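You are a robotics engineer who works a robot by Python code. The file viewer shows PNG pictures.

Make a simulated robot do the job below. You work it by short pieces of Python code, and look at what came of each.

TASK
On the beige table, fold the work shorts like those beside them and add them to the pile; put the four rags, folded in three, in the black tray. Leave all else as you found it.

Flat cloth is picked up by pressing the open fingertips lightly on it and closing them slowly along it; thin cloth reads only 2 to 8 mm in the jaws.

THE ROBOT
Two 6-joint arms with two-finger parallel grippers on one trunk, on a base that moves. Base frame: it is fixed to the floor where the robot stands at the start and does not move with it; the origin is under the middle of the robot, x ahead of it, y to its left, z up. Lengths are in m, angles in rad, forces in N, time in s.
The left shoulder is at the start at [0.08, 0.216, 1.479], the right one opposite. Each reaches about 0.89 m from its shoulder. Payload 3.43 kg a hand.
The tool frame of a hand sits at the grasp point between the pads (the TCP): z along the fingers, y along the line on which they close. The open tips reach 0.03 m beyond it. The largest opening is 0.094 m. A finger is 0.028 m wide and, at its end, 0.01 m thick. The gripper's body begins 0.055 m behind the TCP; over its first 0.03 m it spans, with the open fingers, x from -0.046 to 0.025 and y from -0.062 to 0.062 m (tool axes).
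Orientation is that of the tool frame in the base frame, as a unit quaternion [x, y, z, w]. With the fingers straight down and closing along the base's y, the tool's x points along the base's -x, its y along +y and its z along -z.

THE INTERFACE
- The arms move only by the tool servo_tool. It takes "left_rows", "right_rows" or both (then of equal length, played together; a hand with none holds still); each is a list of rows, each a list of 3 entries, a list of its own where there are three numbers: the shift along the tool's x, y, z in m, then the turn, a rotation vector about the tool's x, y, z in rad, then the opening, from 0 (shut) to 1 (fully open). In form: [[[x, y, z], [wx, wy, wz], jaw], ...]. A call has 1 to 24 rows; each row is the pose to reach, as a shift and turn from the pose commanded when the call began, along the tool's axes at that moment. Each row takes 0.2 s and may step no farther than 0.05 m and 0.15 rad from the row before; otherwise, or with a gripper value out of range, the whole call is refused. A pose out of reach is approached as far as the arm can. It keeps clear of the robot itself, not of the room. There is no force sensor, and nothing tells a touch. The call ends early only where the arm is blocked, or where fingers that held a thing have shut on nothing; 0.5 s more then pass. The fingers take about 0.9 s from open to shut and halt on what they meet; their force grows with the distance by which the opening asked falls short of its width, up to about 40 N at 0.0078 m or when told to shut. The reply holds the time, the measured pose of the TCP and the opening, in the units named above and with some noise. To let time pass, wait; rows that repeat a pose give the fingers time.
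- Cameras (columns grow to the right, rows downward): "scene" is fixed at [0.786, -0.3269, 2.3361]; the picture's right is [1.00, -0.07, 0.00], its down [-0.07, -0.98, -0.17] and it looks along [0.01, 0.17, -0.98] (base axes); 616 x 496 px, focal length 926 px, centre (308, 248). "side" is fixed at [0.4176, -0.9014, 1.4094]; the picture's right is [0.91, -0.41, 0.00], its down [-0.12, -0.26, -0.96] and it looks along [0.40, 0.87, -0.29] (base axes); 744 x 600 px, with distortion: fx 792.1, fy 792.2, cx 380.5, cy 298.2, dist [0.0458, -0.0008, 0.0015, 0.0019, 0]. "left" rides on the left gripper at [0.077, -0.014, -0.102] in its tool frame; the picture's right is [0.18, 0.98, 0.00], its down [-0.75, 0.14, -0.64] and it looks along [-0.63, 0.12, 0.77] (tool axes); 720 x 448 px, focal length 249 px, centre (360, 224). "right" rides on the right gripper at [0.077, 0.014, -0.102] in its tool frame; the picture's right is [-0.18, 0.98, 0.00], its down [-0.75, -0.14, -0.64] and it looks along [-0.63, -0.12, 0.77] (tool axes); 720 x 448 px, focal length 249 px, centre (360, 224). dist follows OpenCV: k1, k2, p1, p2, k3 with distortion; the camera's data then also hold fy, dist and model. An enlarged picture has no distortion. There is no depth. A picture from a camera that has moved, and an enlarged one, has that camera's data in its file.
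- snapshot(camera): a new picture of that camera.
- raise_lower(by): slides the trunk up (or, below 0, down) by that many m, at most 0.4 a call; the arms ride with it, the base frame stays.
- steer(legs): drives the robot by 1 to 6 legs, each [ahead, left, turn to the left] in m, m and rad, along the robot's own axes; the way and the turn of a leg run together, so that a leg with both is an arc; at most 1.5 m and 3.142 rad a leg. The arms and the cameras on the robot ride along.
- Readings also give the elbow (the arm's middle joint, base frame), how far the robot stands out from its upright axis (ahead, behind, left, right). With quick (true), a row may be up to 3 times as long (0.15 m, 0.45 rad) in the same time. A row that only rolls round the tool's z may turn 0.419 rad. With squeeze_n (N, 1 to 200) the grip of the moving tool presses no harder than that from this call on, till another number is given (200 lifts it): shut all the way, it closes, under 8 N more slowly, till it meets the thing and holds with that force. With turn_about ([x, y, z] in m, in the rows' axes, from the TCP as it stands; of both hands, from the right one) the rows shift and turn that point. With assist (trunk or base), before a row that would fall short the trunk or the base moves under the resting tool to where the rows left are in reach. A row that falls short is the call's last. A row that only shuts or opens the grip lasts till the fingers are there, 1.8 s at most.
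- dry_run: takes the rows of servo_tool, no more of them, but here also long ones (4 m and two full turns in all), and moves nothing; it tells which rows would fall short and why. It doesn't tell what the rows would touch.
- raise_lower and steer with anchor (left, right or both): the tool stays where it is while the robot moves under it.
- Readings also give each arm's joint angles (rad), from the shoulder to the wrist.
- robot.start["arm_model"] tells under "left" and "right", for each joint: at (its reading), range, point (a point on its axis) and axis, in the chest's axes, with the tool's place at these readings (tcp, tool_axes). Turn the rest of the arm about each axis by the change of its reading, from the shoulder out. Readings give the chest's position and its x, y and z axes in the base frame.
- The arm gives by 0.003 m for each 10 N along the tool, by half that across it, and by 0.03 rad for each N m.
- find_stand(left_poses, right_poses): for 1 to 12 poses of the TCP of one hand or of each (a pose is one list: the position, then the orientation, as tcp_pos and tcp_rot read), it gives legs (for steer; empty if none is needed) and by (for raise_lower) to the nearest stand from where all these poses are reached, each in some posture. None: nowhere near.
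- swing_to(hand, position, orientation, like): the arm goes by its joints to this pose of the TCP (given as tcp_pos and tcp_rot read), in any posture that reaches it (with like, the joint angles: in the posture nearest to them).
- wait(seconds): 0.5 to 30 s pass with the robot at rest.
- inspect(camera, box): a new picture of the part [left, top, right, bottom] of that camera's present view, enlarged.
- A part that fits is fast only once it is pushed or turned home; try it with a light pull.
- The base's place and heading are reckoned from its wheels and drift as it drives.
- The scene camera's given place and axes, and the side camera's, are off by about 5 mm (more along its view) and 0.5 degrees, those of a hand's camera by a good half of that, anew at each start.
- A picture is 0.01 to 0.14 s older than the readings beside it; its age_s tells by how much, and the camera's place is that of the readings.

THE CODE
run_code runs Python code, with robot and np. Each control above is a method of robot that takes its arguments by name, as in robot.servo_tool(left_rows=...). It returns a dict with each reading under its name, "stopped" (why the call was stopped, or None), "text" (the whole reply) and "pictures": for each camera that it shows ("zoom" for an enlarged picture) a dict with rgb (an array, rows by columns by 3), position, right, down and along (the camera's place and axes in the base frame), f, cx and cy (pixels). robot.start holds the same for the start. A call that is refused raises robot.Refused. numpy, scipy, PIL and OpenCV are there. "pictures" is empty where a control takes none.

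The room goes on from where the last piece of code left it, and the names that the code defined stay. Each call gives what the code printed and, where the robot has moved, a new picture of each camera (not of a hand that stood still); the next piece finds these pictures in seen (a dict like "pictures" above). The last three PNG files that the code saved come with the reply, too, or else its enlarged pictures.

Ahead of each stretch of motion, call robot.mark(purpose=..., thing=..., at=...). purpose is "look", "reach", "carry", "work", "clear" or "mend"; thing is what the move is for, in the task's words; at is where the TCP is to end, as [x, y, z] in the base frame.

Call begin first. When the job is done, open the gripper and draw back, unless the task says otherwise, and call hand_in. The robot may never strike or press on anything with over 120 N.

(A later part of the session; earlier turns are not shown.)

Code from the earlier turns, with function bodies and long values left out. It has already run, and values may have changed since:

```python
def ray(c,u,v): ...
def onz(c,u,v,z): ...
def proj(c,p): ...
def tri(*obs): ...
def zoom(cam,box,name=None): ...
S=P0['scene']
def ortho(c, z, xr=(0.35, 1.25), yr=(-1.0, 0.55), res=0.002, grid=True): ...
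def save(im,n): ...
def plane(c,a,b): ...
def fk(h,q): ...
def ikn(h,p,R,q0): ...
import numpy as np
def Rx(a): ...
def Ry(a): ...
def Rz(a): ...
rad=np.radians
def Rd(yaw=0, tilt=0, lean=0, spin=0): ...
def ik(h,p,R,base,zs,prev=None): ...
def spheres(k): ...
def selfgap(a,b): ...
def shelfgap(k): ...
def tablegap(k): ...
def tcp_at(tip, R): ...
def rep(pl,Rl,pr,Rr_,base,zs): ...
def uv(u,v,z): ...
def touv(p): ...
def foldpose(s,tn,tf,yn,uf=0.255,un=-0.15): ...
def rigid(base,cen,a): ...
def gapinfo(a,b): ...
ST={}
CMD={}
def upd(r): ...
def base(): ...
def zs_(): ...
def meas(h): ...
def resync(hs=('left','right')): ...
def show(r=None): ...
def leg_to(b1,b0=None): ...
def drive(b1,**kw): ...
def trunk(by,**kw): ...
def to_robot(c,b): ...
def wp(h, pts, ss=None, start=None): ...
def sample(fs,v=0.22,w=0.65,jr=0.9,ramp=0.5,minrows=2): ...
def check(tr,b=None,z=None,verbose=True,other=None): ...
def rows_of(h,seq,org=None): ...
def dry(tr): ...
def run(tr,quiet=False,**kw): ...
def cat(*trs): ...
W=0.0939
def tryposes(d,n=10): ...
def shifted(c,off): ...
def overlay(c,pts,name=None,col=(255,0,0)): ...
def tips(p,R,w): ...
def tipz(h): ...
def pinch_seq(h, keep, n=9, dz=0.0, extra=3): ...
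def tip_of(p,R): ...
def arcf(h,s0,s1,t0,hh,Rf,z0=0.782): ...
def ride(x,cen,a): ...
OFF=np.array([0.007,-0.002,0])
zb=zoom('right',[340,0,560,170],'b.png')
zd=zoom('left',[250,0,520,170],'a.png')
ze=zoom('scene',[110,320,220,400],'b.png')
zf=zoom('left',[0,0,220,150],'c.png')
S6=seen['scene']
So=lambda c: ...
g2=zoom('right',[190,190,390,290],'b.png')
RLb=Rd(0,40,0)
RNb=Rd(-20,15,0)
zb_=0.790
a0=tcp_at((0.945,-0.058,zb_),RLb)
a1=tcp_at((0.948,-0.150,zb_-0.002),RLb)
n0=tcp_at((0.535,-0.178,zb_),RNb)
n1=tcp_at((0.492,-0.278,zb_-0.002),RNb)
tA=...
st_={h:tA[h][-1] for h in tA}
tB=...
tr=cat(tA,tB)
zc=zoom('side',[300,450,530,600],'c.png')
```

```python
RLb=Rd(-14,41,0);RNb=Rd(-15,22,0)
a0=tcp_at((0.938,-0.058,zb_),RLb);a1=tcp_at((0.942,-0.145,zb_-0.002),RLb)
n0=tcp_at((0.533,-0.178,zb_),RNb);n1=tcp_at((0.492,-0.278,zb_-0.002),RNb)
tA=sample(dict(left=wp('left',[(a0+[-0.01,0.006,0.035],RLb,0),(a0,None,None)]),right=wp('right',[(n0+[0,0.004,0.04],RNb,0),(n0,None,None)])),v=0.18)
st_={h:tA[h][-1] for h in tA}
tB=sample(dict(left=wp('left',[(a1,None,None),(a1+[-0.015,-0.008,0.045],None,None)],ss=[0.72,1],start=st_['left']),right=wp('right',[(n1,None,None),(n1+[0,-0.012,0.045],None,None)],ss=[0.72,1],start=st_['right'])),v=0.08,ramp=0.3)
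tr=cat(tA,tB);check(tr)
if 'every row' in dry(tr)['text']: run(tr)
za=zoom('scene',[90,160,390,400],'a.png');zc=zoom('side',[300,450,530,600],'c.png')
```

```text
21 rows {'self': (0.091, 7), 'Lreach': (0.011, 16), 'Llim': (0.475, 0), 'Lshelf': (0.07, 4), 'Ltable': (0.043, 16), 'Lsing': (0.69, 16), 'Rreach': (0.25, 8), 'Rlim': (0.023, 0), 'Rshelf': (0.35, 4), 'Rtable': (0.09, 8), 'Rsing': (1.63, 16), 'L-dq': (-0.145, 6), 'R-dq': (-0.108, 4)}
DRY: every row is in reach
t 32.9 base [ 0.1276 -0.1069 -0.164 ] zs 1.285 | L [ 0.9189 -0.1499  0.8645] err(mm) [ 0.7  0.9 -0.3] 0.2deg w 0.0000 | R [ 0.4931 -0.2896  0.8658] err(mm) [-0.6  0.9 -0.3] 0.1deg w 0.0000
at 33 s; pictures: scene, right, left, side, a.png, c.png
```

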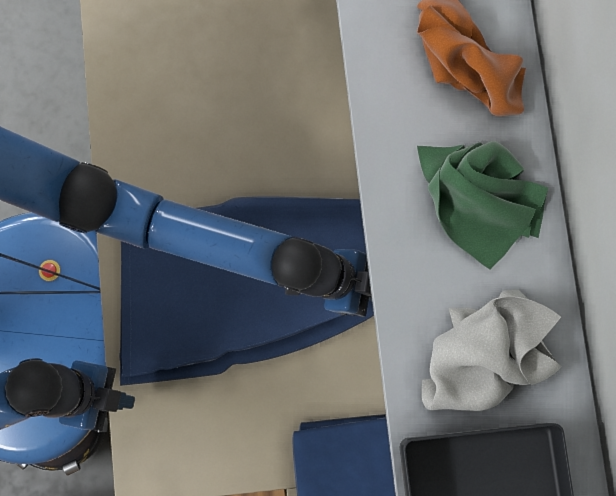

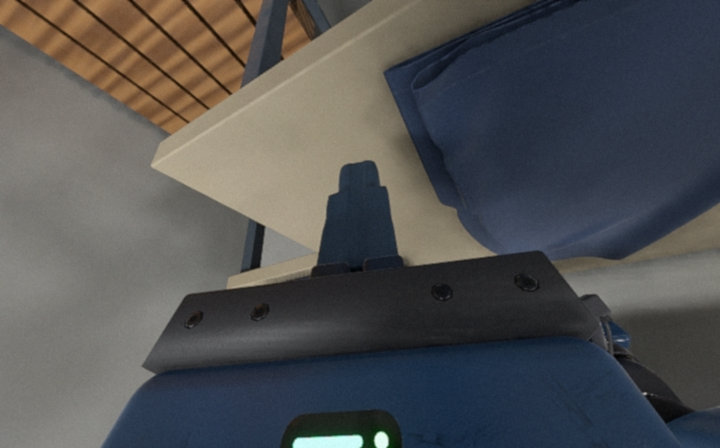

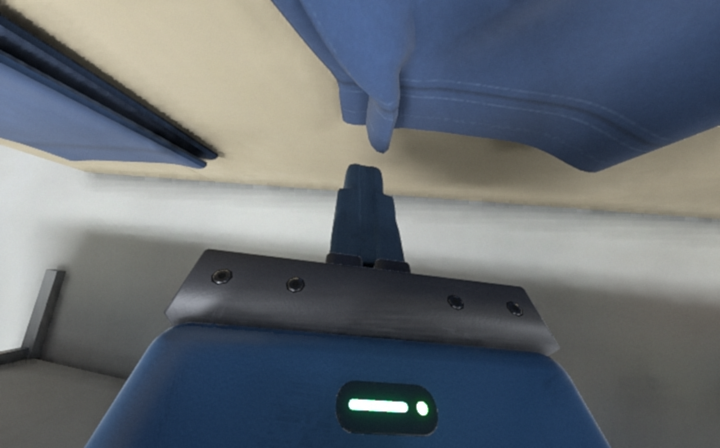

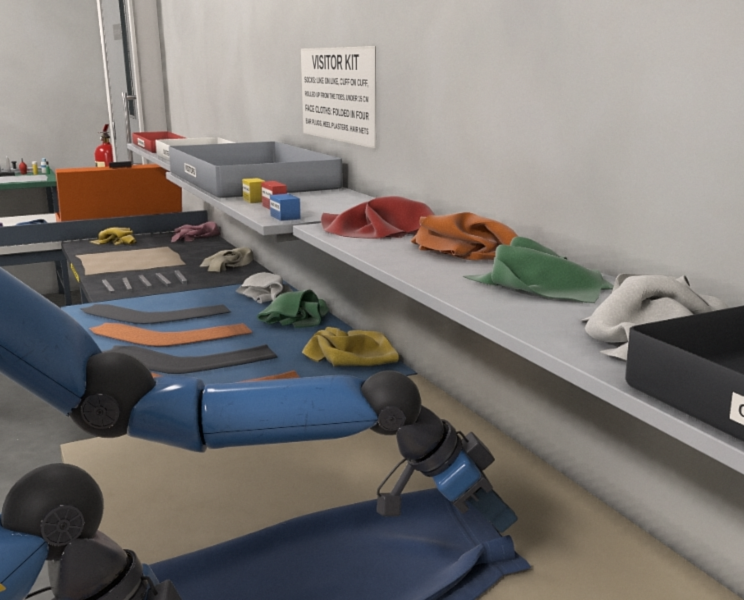

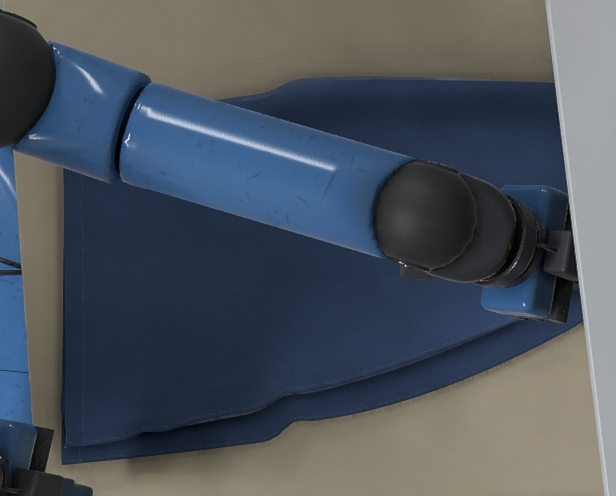

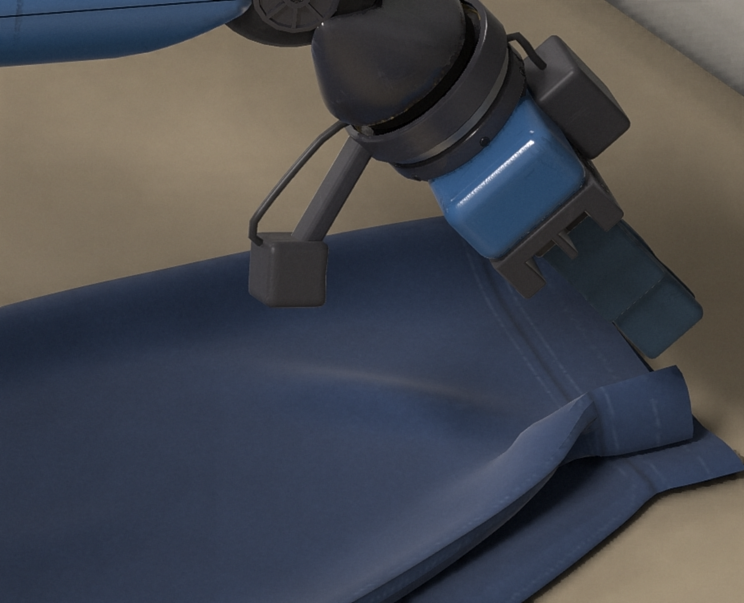

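```python
zd=zoom('left',[290,20,490,170],'a.png');zs2=zoom('side',[420,505,540,600],'b.png')
L7=seen['left'];D7=seen['side'];S7=seen['scene'];R7=seen['right']
print(tri((L7,384,152),(So(D7),510,536)),tri((L7,343,121),(So(D7),532,568)),tri((L7,590,171),(So(D7),436,489)))
```

```text
(array([ 0.9558, -0.144 ,  0.8101]), [0.001, 0.001]) (array([ 0.9677, -0.1789,  0.781 ]), [0.0008, 0.0008]) (array([ 0.89  , -0.0618,  0.8474]), [0.002, 0.002])
at 33 s; pictures: a.png, b.png
```

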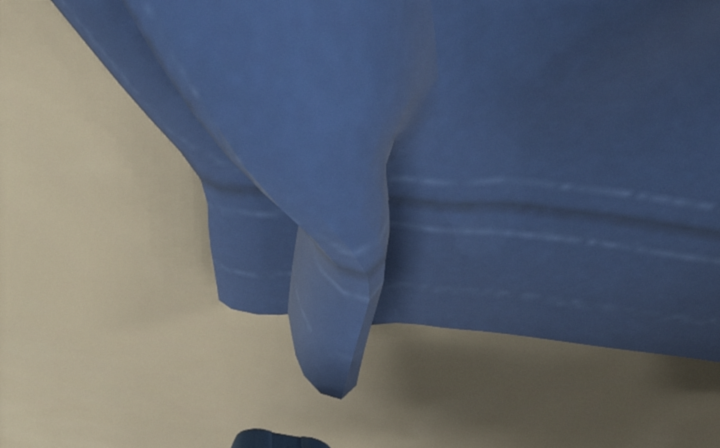

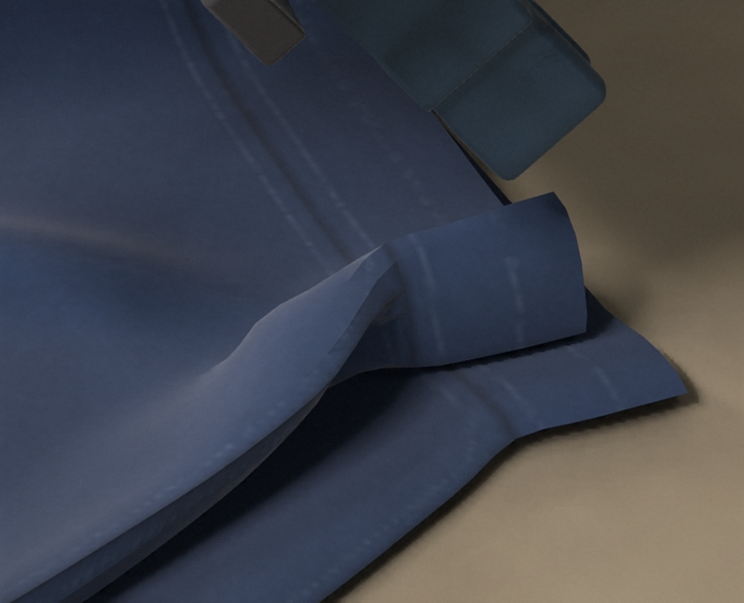

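```python
def rob(p,b=None):
    b=base() if b is None else b
    return Rz(b[2])@np.array(p,float)+[b[0],b[1],0]
for z in (0.76,0.70):
  for yr in (0.0,-0.08):
    Rt=Rz(base()[2])@Rd(150,25)
    xs=np.linspace(0.33,0.05,15)
    seq=[(rob((0.4,-0.15,0.85)),Rz(base()[2])@Rd(75,10),0),(rob((0.35,yr,z)),Rt,0)]+[(rob((x,yr,z)),Rt,0) for x in xs]
    r=robot.dry_run(right_rows=rows_of('right',seq));print(z,yr,r['text'][:170])
print(xs)
print(ST['stands out'])
```

```text
0.76 0.0 right hand would fall short: row 14, 15, 16, 17 (row 14: the arm would meet the robot's body; short by 0.009 m and 0.0 rad; no clear posture reaches the last pose from he
0.76 -0.08 right hand would fall short: row 2, 3, 4, 5, 6, 14, 15, 16, 17 (row 2: joint 5 at its end (1 is at the shoulder); short by 0.113 m and 1.274 rad; no clear posture reaches
0.7 0.0 right hand would fall short: row 14, 15, 16, 17 (row 14: the arm would meet the robot's body; short by 0.009 m and 0.0 rad; no clear posture reaches the last pose from he
0.7 -0.08 right hand would fall short: row 14, 15, 16, 17 (row 14: the arm would meet the robot's body; short by 0.009 m and 0.0 rad; no clear posture reaches the last pose from he
[0.33 0.31 0.29 0.27 0.25 0.23 0.21 0.19 0.17 0.15 0.13 0.11 0.09 0.07
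 0.05]
[0.82, 0.4, 0.37, 0.37]
at 33 s; pictures: scene, side
```

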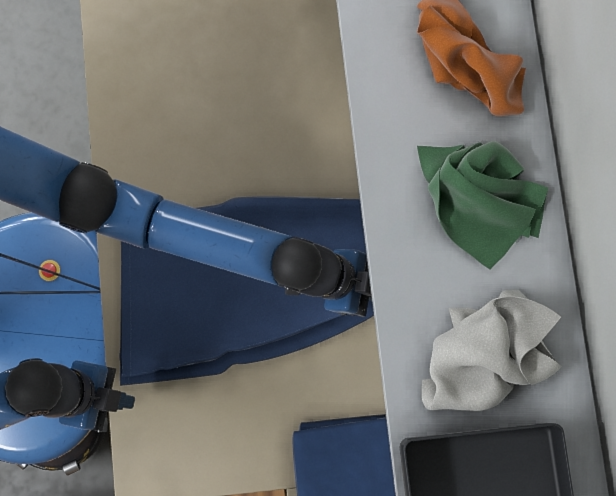

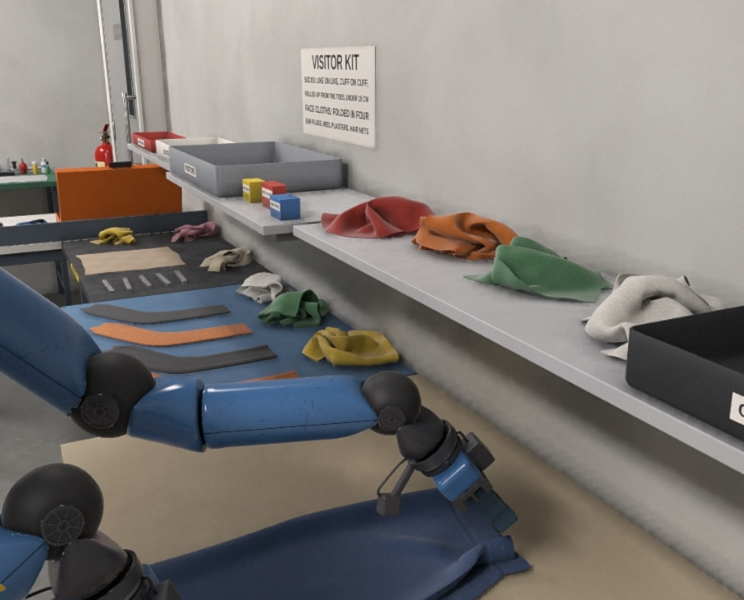

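```python
RLb=Rd(-12,41,0)
a0=tcp_at((0.931,-0.119,0.7855),RLb)
robot.mark(purpose='mend',thing='work shorts',at=[float(a) for a in a0])
tr=sample(dict(left=wp('left',[(a0+[0,0.003,0.035],RLb,0),(a0,None,None)])),v=0.09,ramp=0.4)
check(tr);run(tr);print(tipz('left'))
```

```text
7 rows {'self': (0.168, 0), 'Lreach': (0.026, 6), 'Llim': (0.739, 6), 'Lshelf': (0.075, 1), 'Ltable': (0.04, 6), 'Lsing': (0.777, 6), 'L-dq': (-0.057, 5)}
t 34.8 base [ 0.1276 -0.1068 -0.164 ] zs 1.285 | L [ 0.923  -0.1164  0.8185] err(mm) [0.9 0.7 1.2] 0.1deg w 0.0000 | R [ 0.4928 -0.2895  0.8659] err(mm) [-0.9  1.  -0.2] 0.1deg w 0.0000
0.7866723883547624
at 35 s; pictures: scene, left, side
```

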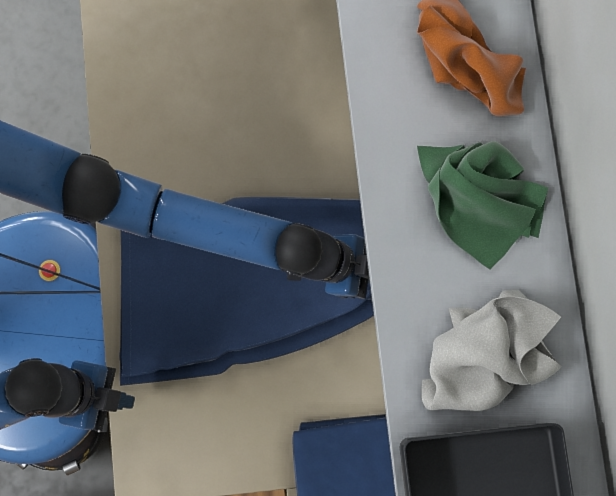

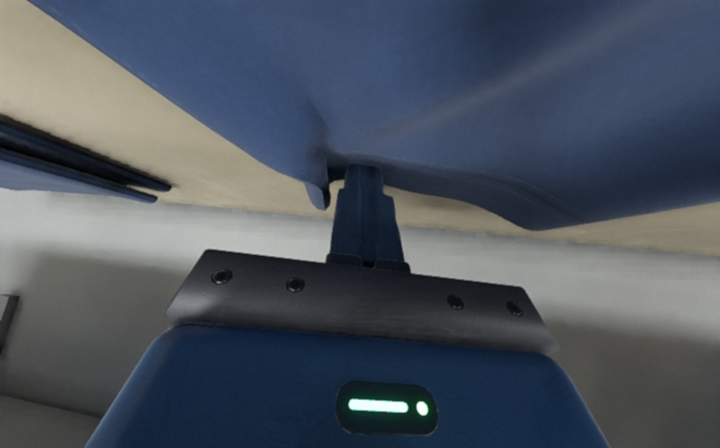

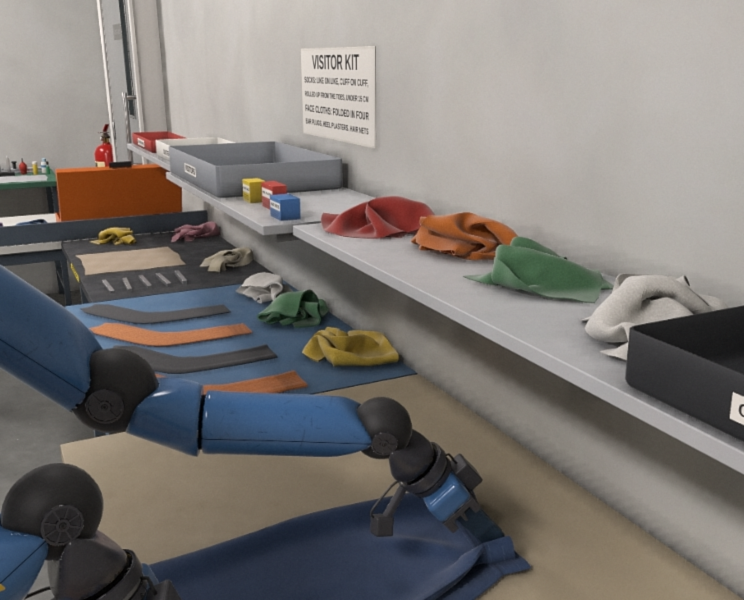

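```python
p0,R0,_=CMD['left'];pin=p0+R0@np.array([0.014,0.004,0.03])-[0,0,0.001]
seq=[]
n=10
for i in range(1,n+2):
    s=min(1,i/n);w=0.056*s;R=Rd(-12,41,-2*s)
    seq.append((pin-R@np.array([0.014,w/2+0.004,0.03]),R,w/W))
tr=dict(left=seq);check(tr);run(tr)
zs2=zoom('side',[420,505,540,600],'b.png')
```

```text
11 rows {'self': (0.166, 10), 'Lreach': (0.024, 10), 'Llim': (0.712, 9), 'Lshelf': (0.11, 0), 'Ltable': (0.039, 0), 'Lsing': (0.764, 10), 'L-dq': (-0.005, 1)}
t 37.0 base [ 0.1276 -0.1068 -0.164 ] zs 1.285 | L [ 0.9175 -0.142   0.8188] err(mm) [1.  1.4 1.4] 0.2deg w 0.0558 | R [ 0.4926 -0.2894  0.866 ] err(mm) [-1.1  1.1 -0.1] 0.2deg w 0.0000
at 37 s; pictures: scene, left, side, b.png
```

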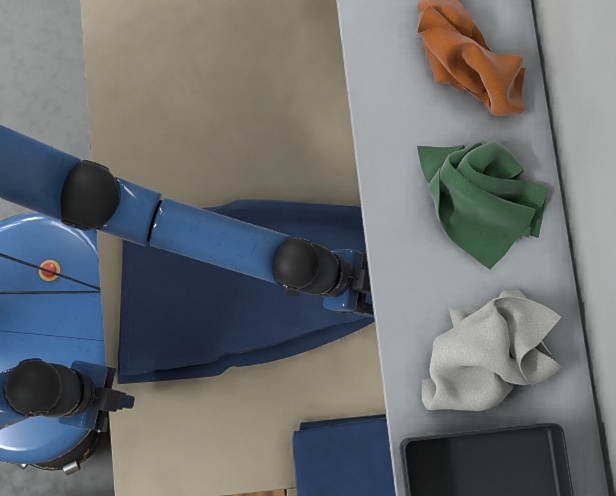

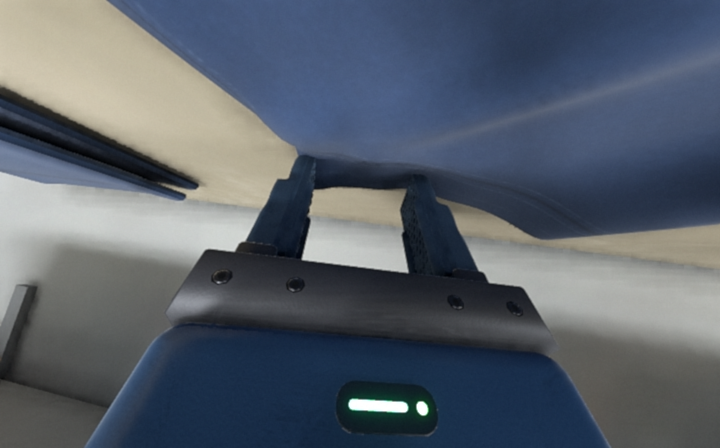

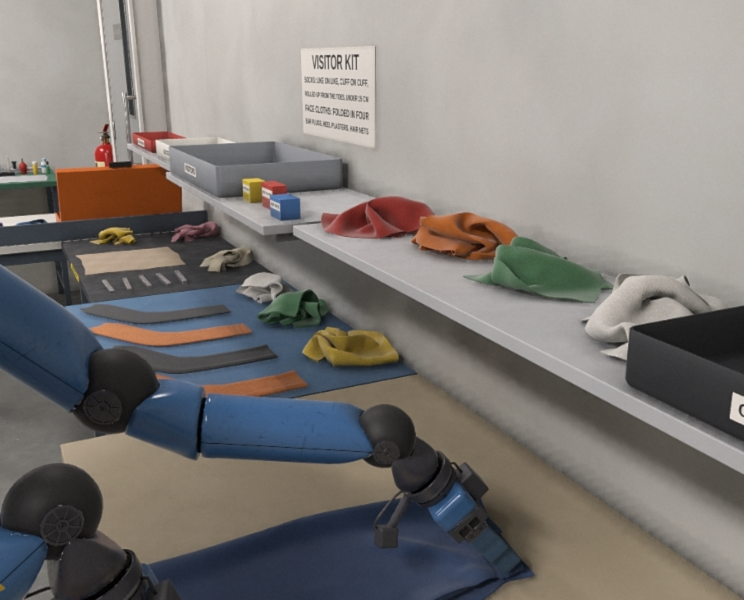

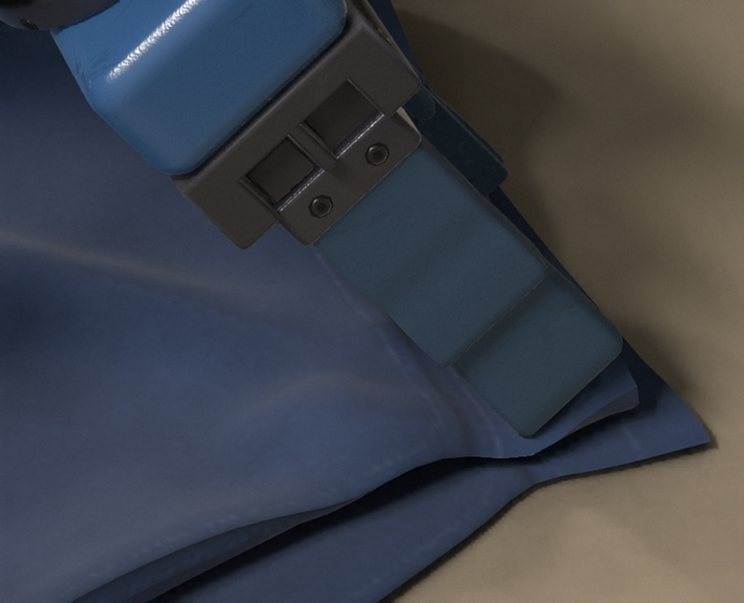

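```python
S8=seen['scene']
pts={k:onz(S8,*v,0.783)+OFF for k,v in dict(hem_in=(121.5,240),hem_out=(118.5,383),f0=(245,200),f1=(361,206),notch=(228,367)).items()};print(pts)
hd=pts['hem_in']-pts['hem_out'];print('hem normal',np.degrees(np.arctan2(-hd[0],hd[1])),'fold edge',np.degrees(np.arctan2(*(pts['f1']-pts['f0'])[1::-1])))
print('band corner',onz(zs2,710,443,0.781)+OFF)
save(ortho(S8,0.785,xr=(0.4,1.0),yr=(-0.4,0.2),res=0.0008),'c.png')
```

```text
{'hem_in': array([ 0.4964, -0.0185,  0.783 ]), 'hem_out': array([ 0.4824, -0.2598,  0.783 ]), 'f0': array([0.7109, 0.036 , 0.783 ]), 'f1': array([0.909, 0.011, 0.783]), 'notch': array([ 0.6653, -0.2466,  0.783 ])}
hem normal -3.3318828209418183 fold edge -7.189929728694524
band corner [ 0.9608 -0.1949  0.781 ]
at 37 s; pictures: c.png
```

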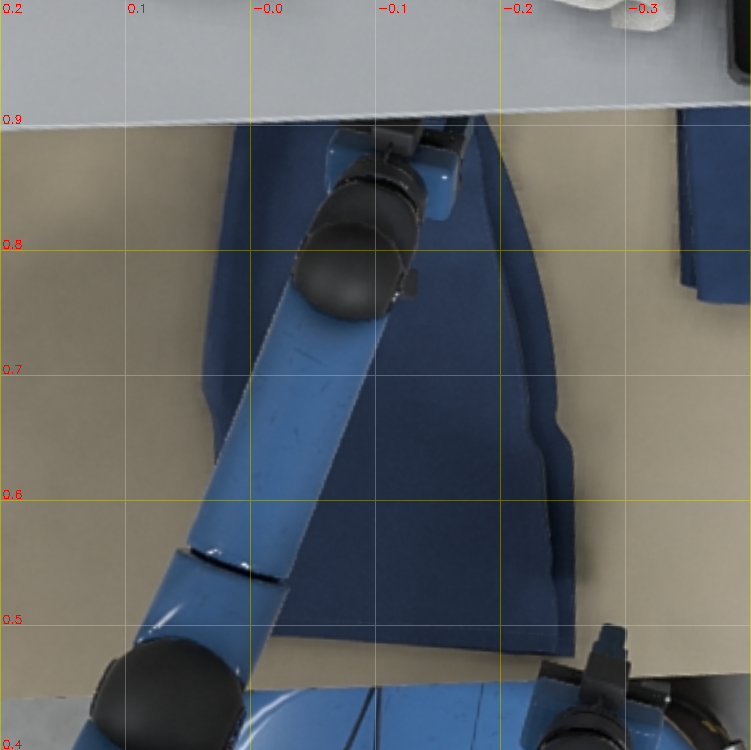

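```python
al=-4.0
RDl=Rd(-90+al,10);RDr=Rd(90+al,0)
gl=tcp_at((0.716,-0.025,0.7835),RDl);gr=tcp_at((0.705,-0.185,0.7835),RDr)
j=0.086/W
robot.mark(purpose='reach',thing='work shorts',at=[float(a) for a in gl])
p0=CMD['left'][0];q0=CMD['right'][0]
up=np.array([0,0,0.045])
tr=sample(dict(left=wp('left',[(p0+[-0.004,0.002,0.03],None,None),(p0+[-0.10,0.06,0.06],Rd(-40,28),0.75),(gl+up,RDl,j)],ss=[0.15,0.5,1]),
               right=wp('right',[(q0+[0.05,0,0.005],Rd(35,12),0.4),(gr+up,RDr,j)],ss=[0.5,1])),w=0.7)
check(tr)
if 'every row' in dry(tr)['text']: run(tr)
```

```text
16 rows {'self': (0.071, 15), 'Lreach': (0.026, 0), 'Llim': (0.049, 15), 'Lshelf': (0.078, 4), 'Ltable': (0.046, 0), 'Lsing': (0.786, 0), 'Rreach': (0.087, 15), 'Rlim': (-0.008, 9), 'Rshelf': (0.131, 15), 'Rtable': (0.13, 15), 'Rsing': (1.779, 0), 'L-dq': (-0.168, 3), 'R-dq': (-0.163, 13)}
DRY: every row is in reach
t 41.0 base [ 0.1276 -0.1069 -0.164 ] zs 1.285 | L [ 0.7163 -0.0332  0.8605] err(mm) [0.9 0.4 0. ] 0.2deg w 0.0846 | R [ 0.7045 -0.1841  0.8583] err(mm) [-0.5  0.9 -0.2] 0.3deg w 0.0870
at 41 s; pictures: scene, right, left, side
```

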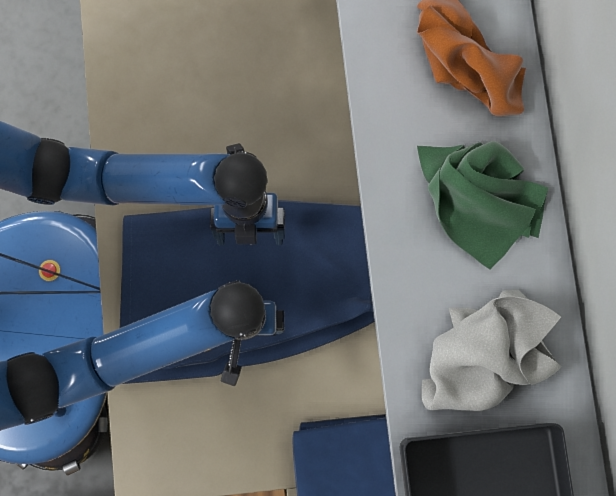

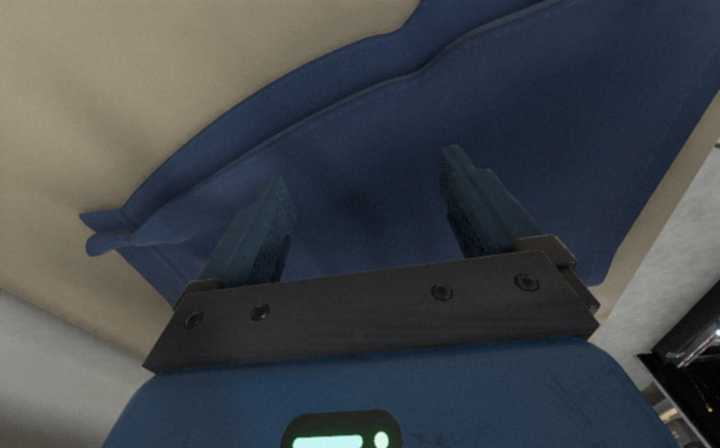

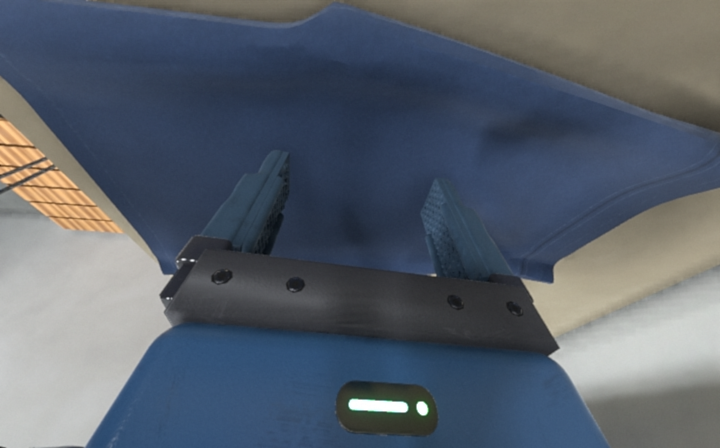

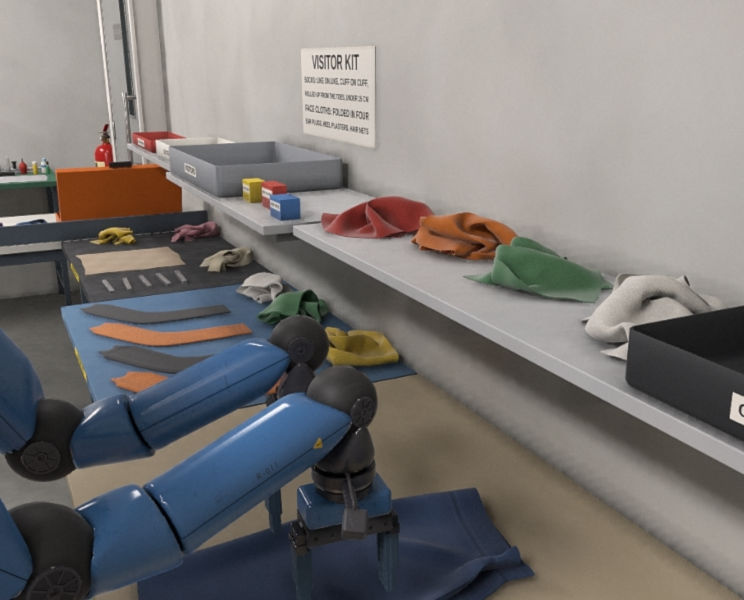

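```python
tr=sample(dict(left=wp('left',[(gl,None,None)]),right=wp('right',[(gr,None,None)])),v=0.08,ramp=0.4)
run(tr);print(tipz('left'),tipz('right'))
tr=dict(left=pinch_seq('left',0,n=12),right=pinch_seq('right',0,n=12))
run(tr);print(tipz('left'),tipz('right'))
za=zoom('side',[150,440,540,600],'a.png')
```

```text
t 42.6 base [ 0.1276 -0.1069 -0.164 ] zs 1.285 | L [ 0.7162 -0.0334  0.8168] err(mm) [0.8 0.2 1.3] 0.1deg w 0.0846 | R [ 0.7042 -0.1839  0.8152] err(mm) [-0.8  1.1  1.7] 0.3deg w 0.0843
0.7848391224943341 0.7851620244311358
t 50.0 base [ 0.1276 -0.1068 -0.164 ] zs 1.285 | L [ 0.7156 -0.0328  0.8176] err(mm) [0.2 0.8 2.1] 0.3deg w 0.0087 | R [ 0.7042 -0.1835  0.8173] err(mm) [-0.8  1.5  3.8] 0.3deg w 0.0102
0.7856399666311239 0.78726208841834
at 50 s; pictures: scene, right, left, side, a.png
```

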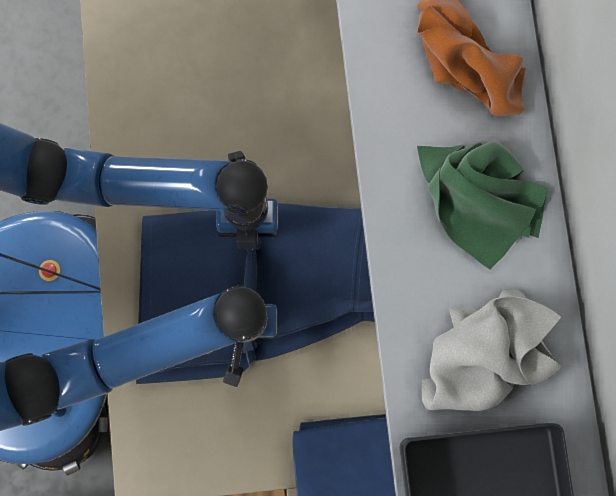

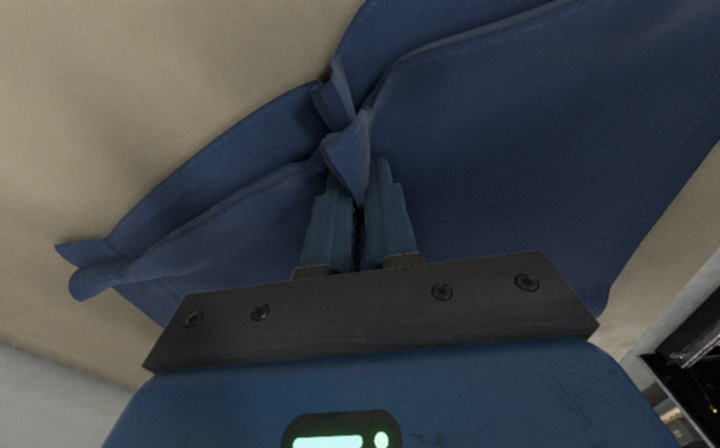

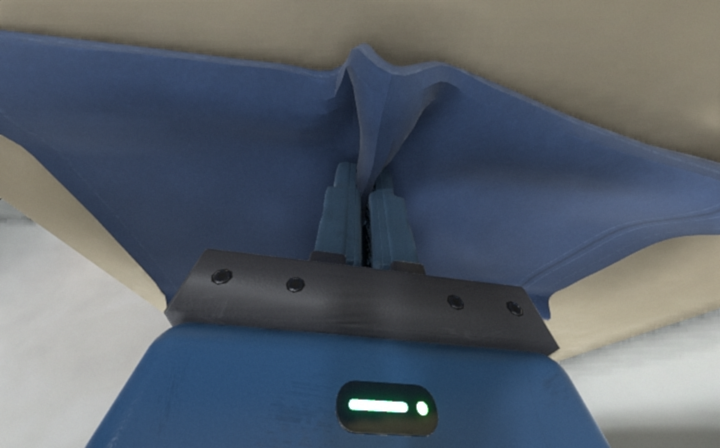

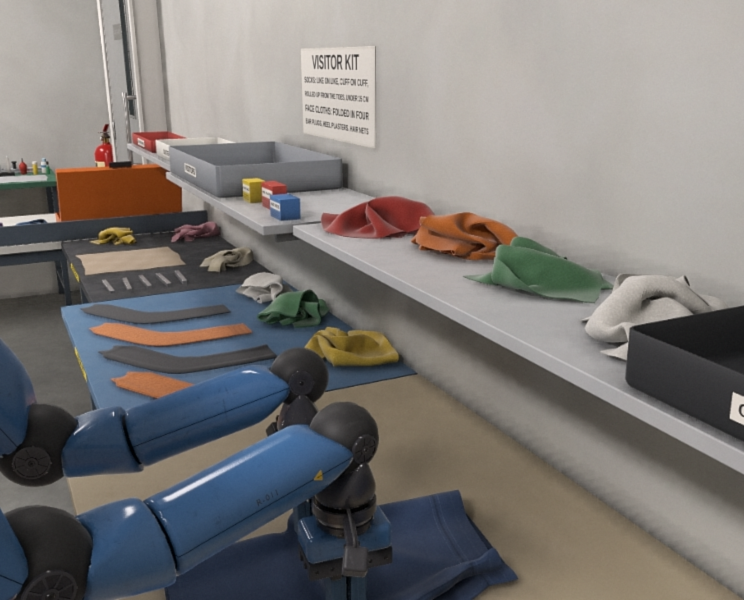

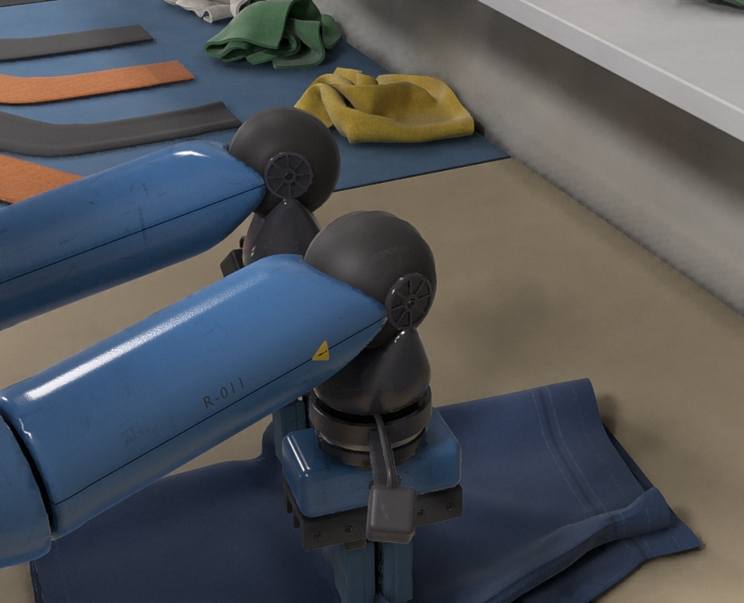

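```python
def pitched(R,deg,yaw=al): return Rz(rad(yaw))@Ry(-rad(deg))@Rz(-rad(yaw))@R
tl0=CMD['left'][0]+0.03*RDl[:,2];tr0=CMD['right'][0]+0.03*RDr[:,2]
robot.mark(purpose='work',thing='work shorts',at=[0.70,-0.03,1.03])
def liftf(t0,R0,h0,h1,p0,p1):
    def f(x):
        R=pitched(R0,p0+(p1-p0)*x);return t0+[0,0,h0+(h1-h0)*x]-0.03*R[:,2],R,0.0
    return f
tr=sample(dict(left=liftf(tl0,RDl,0,0.12,0,25),right=liftf(tr0,RDr,0,0.12,0,25)),v=0.12)
check(tr)
if 'every row' in dry(tr)['text']: run(tr)
za=zoom('side',[150,440,540,600],'a.png')
```

```text
8 rows {'self': (0.071, 7), 'Lreach': (0.137, 0), 'Llim': (0.165, 2), 'Lshelf': (0.131, 0), 'Ltable': (0.093, 0), 'Lsing': (1.806, 7), 'Rreach': (0.076, 0), 'Rlim': (0.231, 4), 'Rshelf': (0.148, 0), 'Rtable': (0.091, 0), 'Rsing': (1.733, 0), 'L-dq': (-0.102, 2), 'R-dq': (-0.12, 2)}
DRY: every row is in reach
t 52.1 base [ 0.1276 -0.1068 -0.164 ] zs 1.285 | L [ 0.7045 -0.0326  0.9325] err(mm) [ 1.6  0.1 -0.2] 0.1deg w 0.0084 | R [ 0.6915 -0.1828  0.9301] err(mm) [-0.9  1.3 -0.6] 0.2deg w 0.0087
at 52 s; pictures: scene, right, left, side, a.png
```

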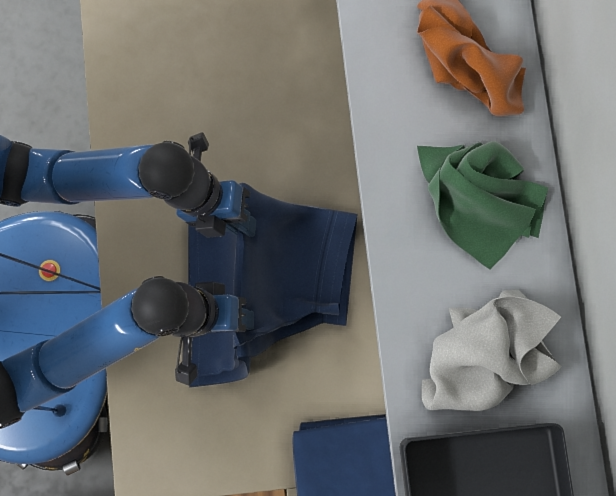

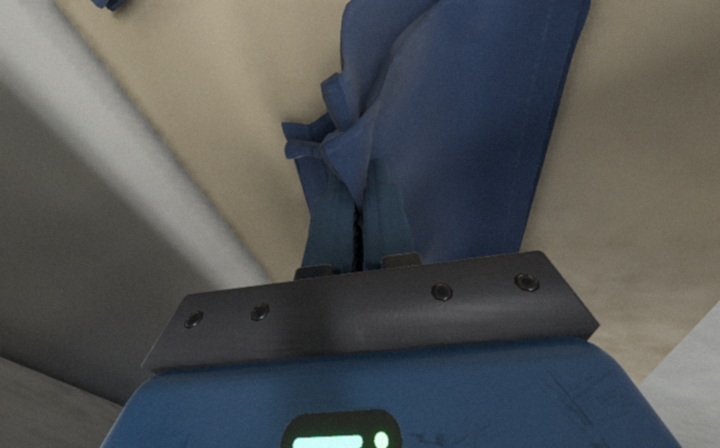

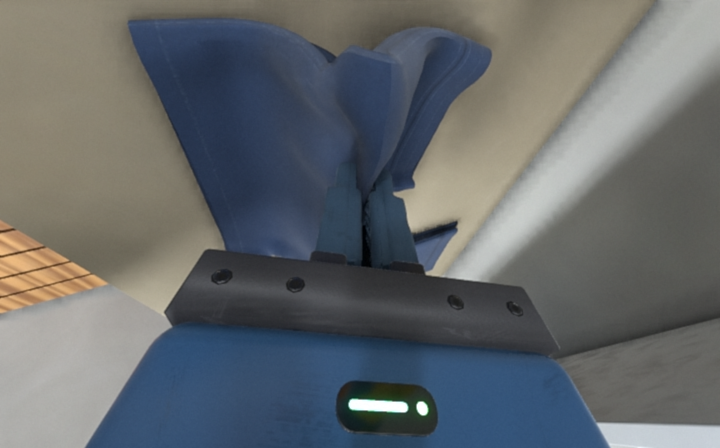

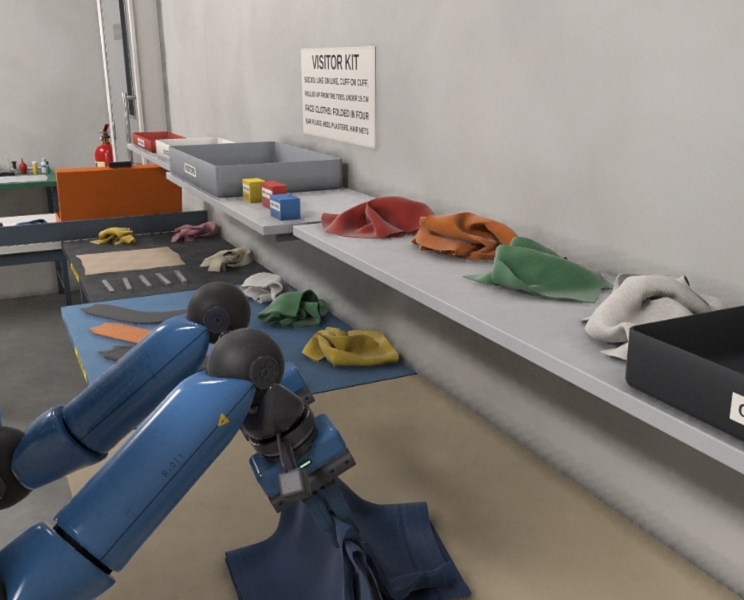

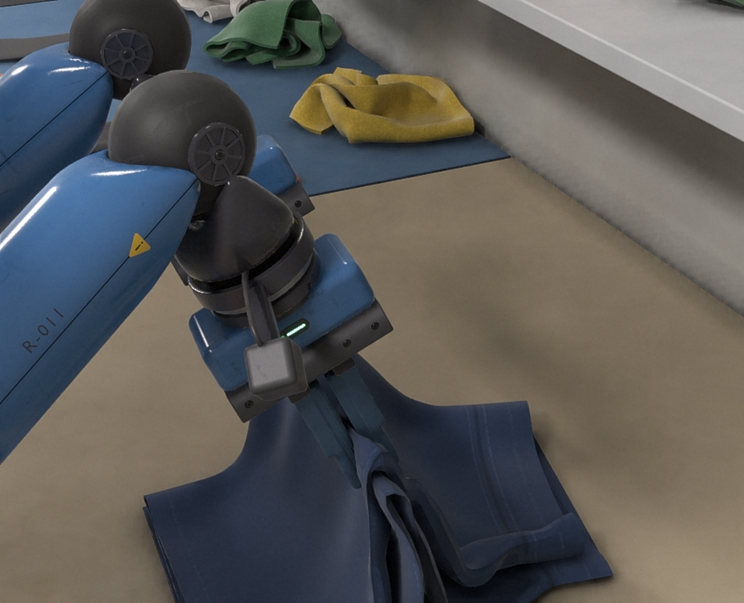

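```python
print('near-left',onz(g2,547,138,0.807),'near-right',onz(g2,47,221,0.807),'far-left',onz(g2,650,294,0.807))
print('lower near-left',onz(g2,572,115,0.79),'near-right',onz(g2,72,190,0.79),'far-left',onz(g2,651,275,0.79))
print('far-left tri',tri((g2,650,294),(zf,541,402)),tri((zf,541,402),(L7,206,165)),tri((zf,565,387),(L7,217,155)))
print('waist right',onz(zf,105,343,0.807),tri((zf,105,343),(L7,75,160)))
print('near-left tri',tri((g2,547,138),(So(S),293,432)))
tr=sample(dict(left=liftf(tl0,RDl,0.12,0.255,25,88),right=liftf(tr0,RDr,0.12,0.255,25,88)),v=0.15)
check(tr);dry(tr)
for h in tr:
    k=ik(h,*tr[h][-1][:2],base(),zs_());print(h,k['q'],k['el'],k['wr'],k['p'])
```

```text
near-left [ 0.7637 -0.3554  0.807 ] near-right [ 0.7744 -0.6313  0.807 ] far-left [ 1.0349 -0.3399  0.807 ]
lower near-left [ 0.7751 -0.3444  0.79  ] near-right [ 0.7753 -0.6209  0.79  ] far-left [ 1.0416 -0.3384  0.79  ]
far-left tri (array([ 1.0326, -0.3389,  0.8057]), [0.0021, 0.0021]) (array([ 1.0321, -0.3388,  0.8031]), [0.0008, 0.0008]) (array([ 1.0458, -0.3398,  0.785 ]), [0.001, 0.001])
waist right [ 1.0414 -0.525   0.807 ] (array([ 1.0513, -0.5363,  0.8021]), [0.0003, 0.0003])
near-left tri (array([ 0.7667, -0.3581,  0.8052]), [0.002, 0.002])
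11 rows {'self': (0.071, 10), 'Lreach': (0.268, 0), 'Llim': (0.227, 0), 'Lshelf': (0.164, 0), 'Ltable': (0.127, 0), 'Lsing': (0.558, 10), 'Rreach': (0.199, 0), 'Rlim': (0.265, 0), 'Rshelf': (0.178, 0), 'Rtable': (0.165, 0), 'Rsing': (0.771, 10), 'L-dq': (-0.165, 8), 'R-dq': (-0.128, 7)}
DRY: every row is in reach
left [-0.1319 -0.2034  2.2955 -0.0972 -0.5579 -1.4804] [0.2061 0.1038 0.9229] [0.4872 0.0181 1.049 ] [ 0.6859 -0.0315  1.042 ]
right [-0.6647  0.0258  2.0548 -0.8858 -0.7711 -0.828 ] [ 0.2117 -0.3103  0.924 ] [ 0.4707 -0.1686  1.0467] [ 0.6751 -0.1829  1.0395]
at 52 s; pictures: scene, side
```

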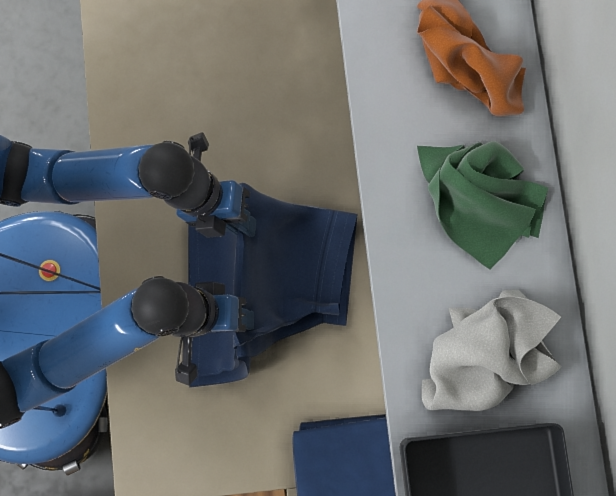

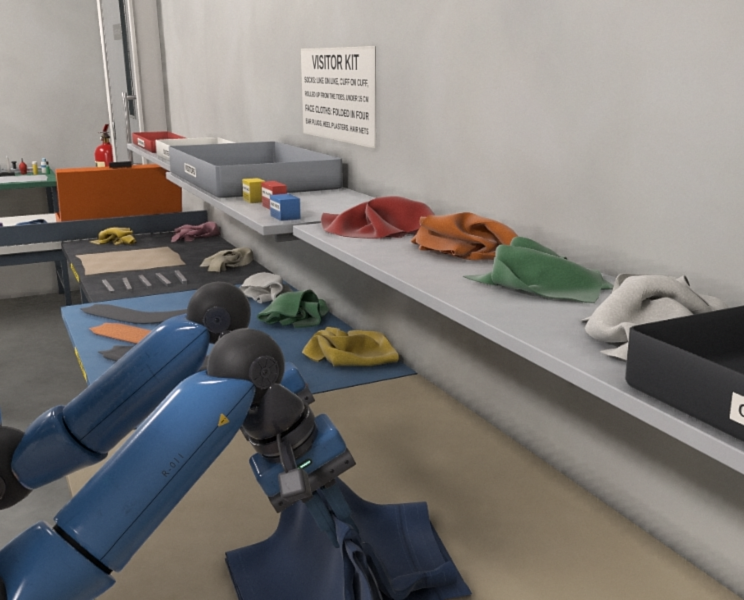

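```python
run(tr)
za=zoom('side',[150,330,540,600],'a.png')
```

```text
t 55.2 base [ 0.1276 -0.1068 -0.164 ] zs 1.285 | L [ 0.687  -0.0316  1.0423] err(mm) [ 1.1 -0.1  0.3] 0.3deg w 0.0078 | R [ 0.6747 -0.1808  1.0387] err(mm) [-0.4  2.1 -0.8] 0.2deg w 0.0084
at 56 s; pictures: scene, right, left, side, a.png
```

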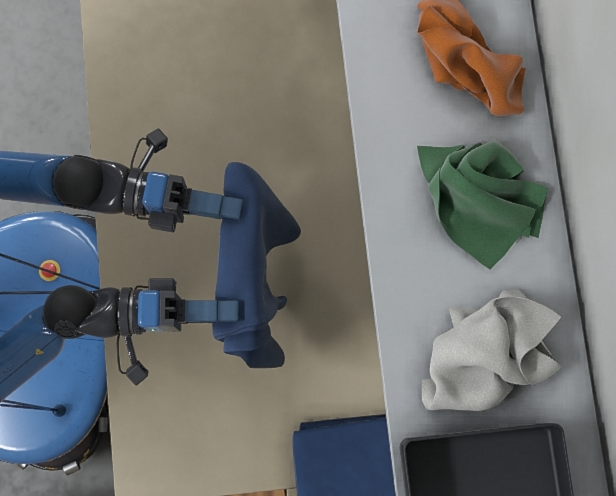

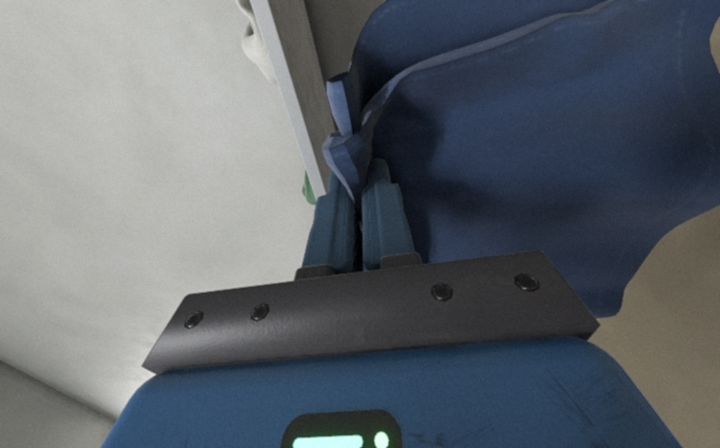

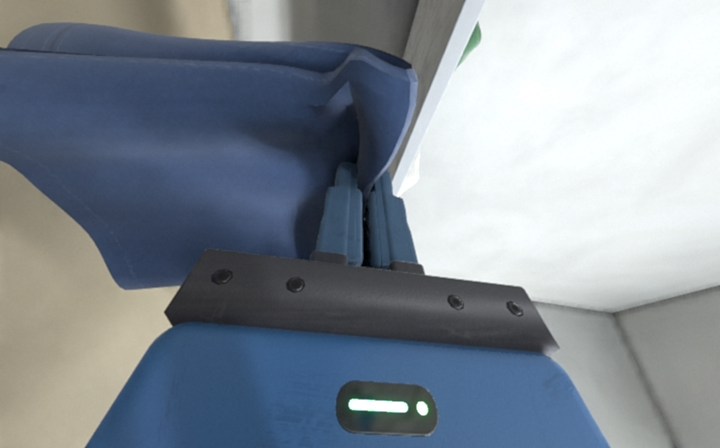

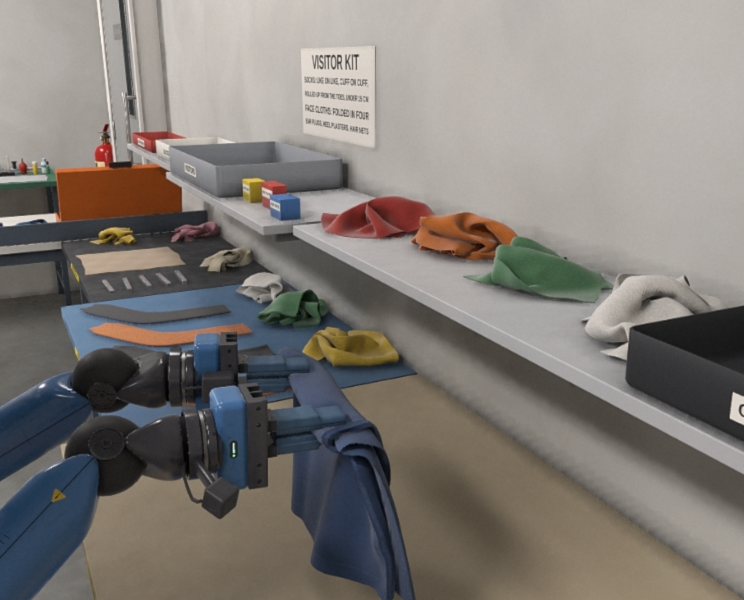

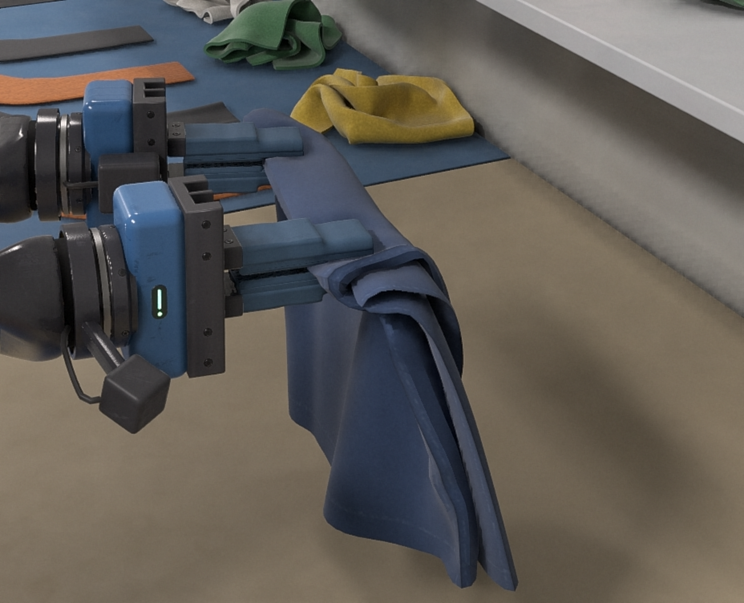

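```python
def onx(c,u,v,x):
    o,d=ray(c,u,v);return o+d*(x-o[0])/d[0]
def ony(c,u,v,y):
    o,d=ray(c,u,v);return o+d*(y-o[1])/d[1]
print('bracket',onx(L7,55,270,1.16),onx(L7,35,358,1.16),ony(L7,0,362,onx(L7,35,358,1.16)[1]))
S9=seen['scene'];D9=seen['side'];L9=seen['left'];R9=seen['right']
print('outer hem corners',tri((So(za),465,587),(So(S9),252,366)),tri((So(za),515,588),(So(S9),283,364)))
print('inner hem',tri((So(za),292,420),(R9,620,315)),'outer hem',tri((So(za),465,587),(L9,123,288)))
print('waist corner',ony(So(S9),300,231,-0.01),ony(So(S9),300,231,0.0),ony(So(S9),300,231,-0.02),onz(So(S9),286,300,0.82))
zl=zoom('left',[0,0,360,224],'a.png')
```

```text
bracket [ 1.16   -0.6745  0.9571] [ 1.16   -0.6599  1.0911] [ 1.1224 -0.6599  1.0842]
outer hem corners (array([ 0.7203, -0.2578,  0.8657]), [0.0117, 0.0117]) (array([ 0.7621, -0.2537,  0.8478]), [0.0041, 0.0041])
inner hem (array([0.7337, 0.0516, 0.7845]), [0.006, 0.006]) outer hem (array([ 0.7178, -0.2344,  0.8289]), [0.0288, 0.0288])
waist corner [ 0.8018 -0.01    0.7063] [0.8021 0.     0.6552] [ 0.8015 -0.02    0.7574] [ 0.77   -0.1461  0.82  ]
at 59 s; pictures: a.png
```

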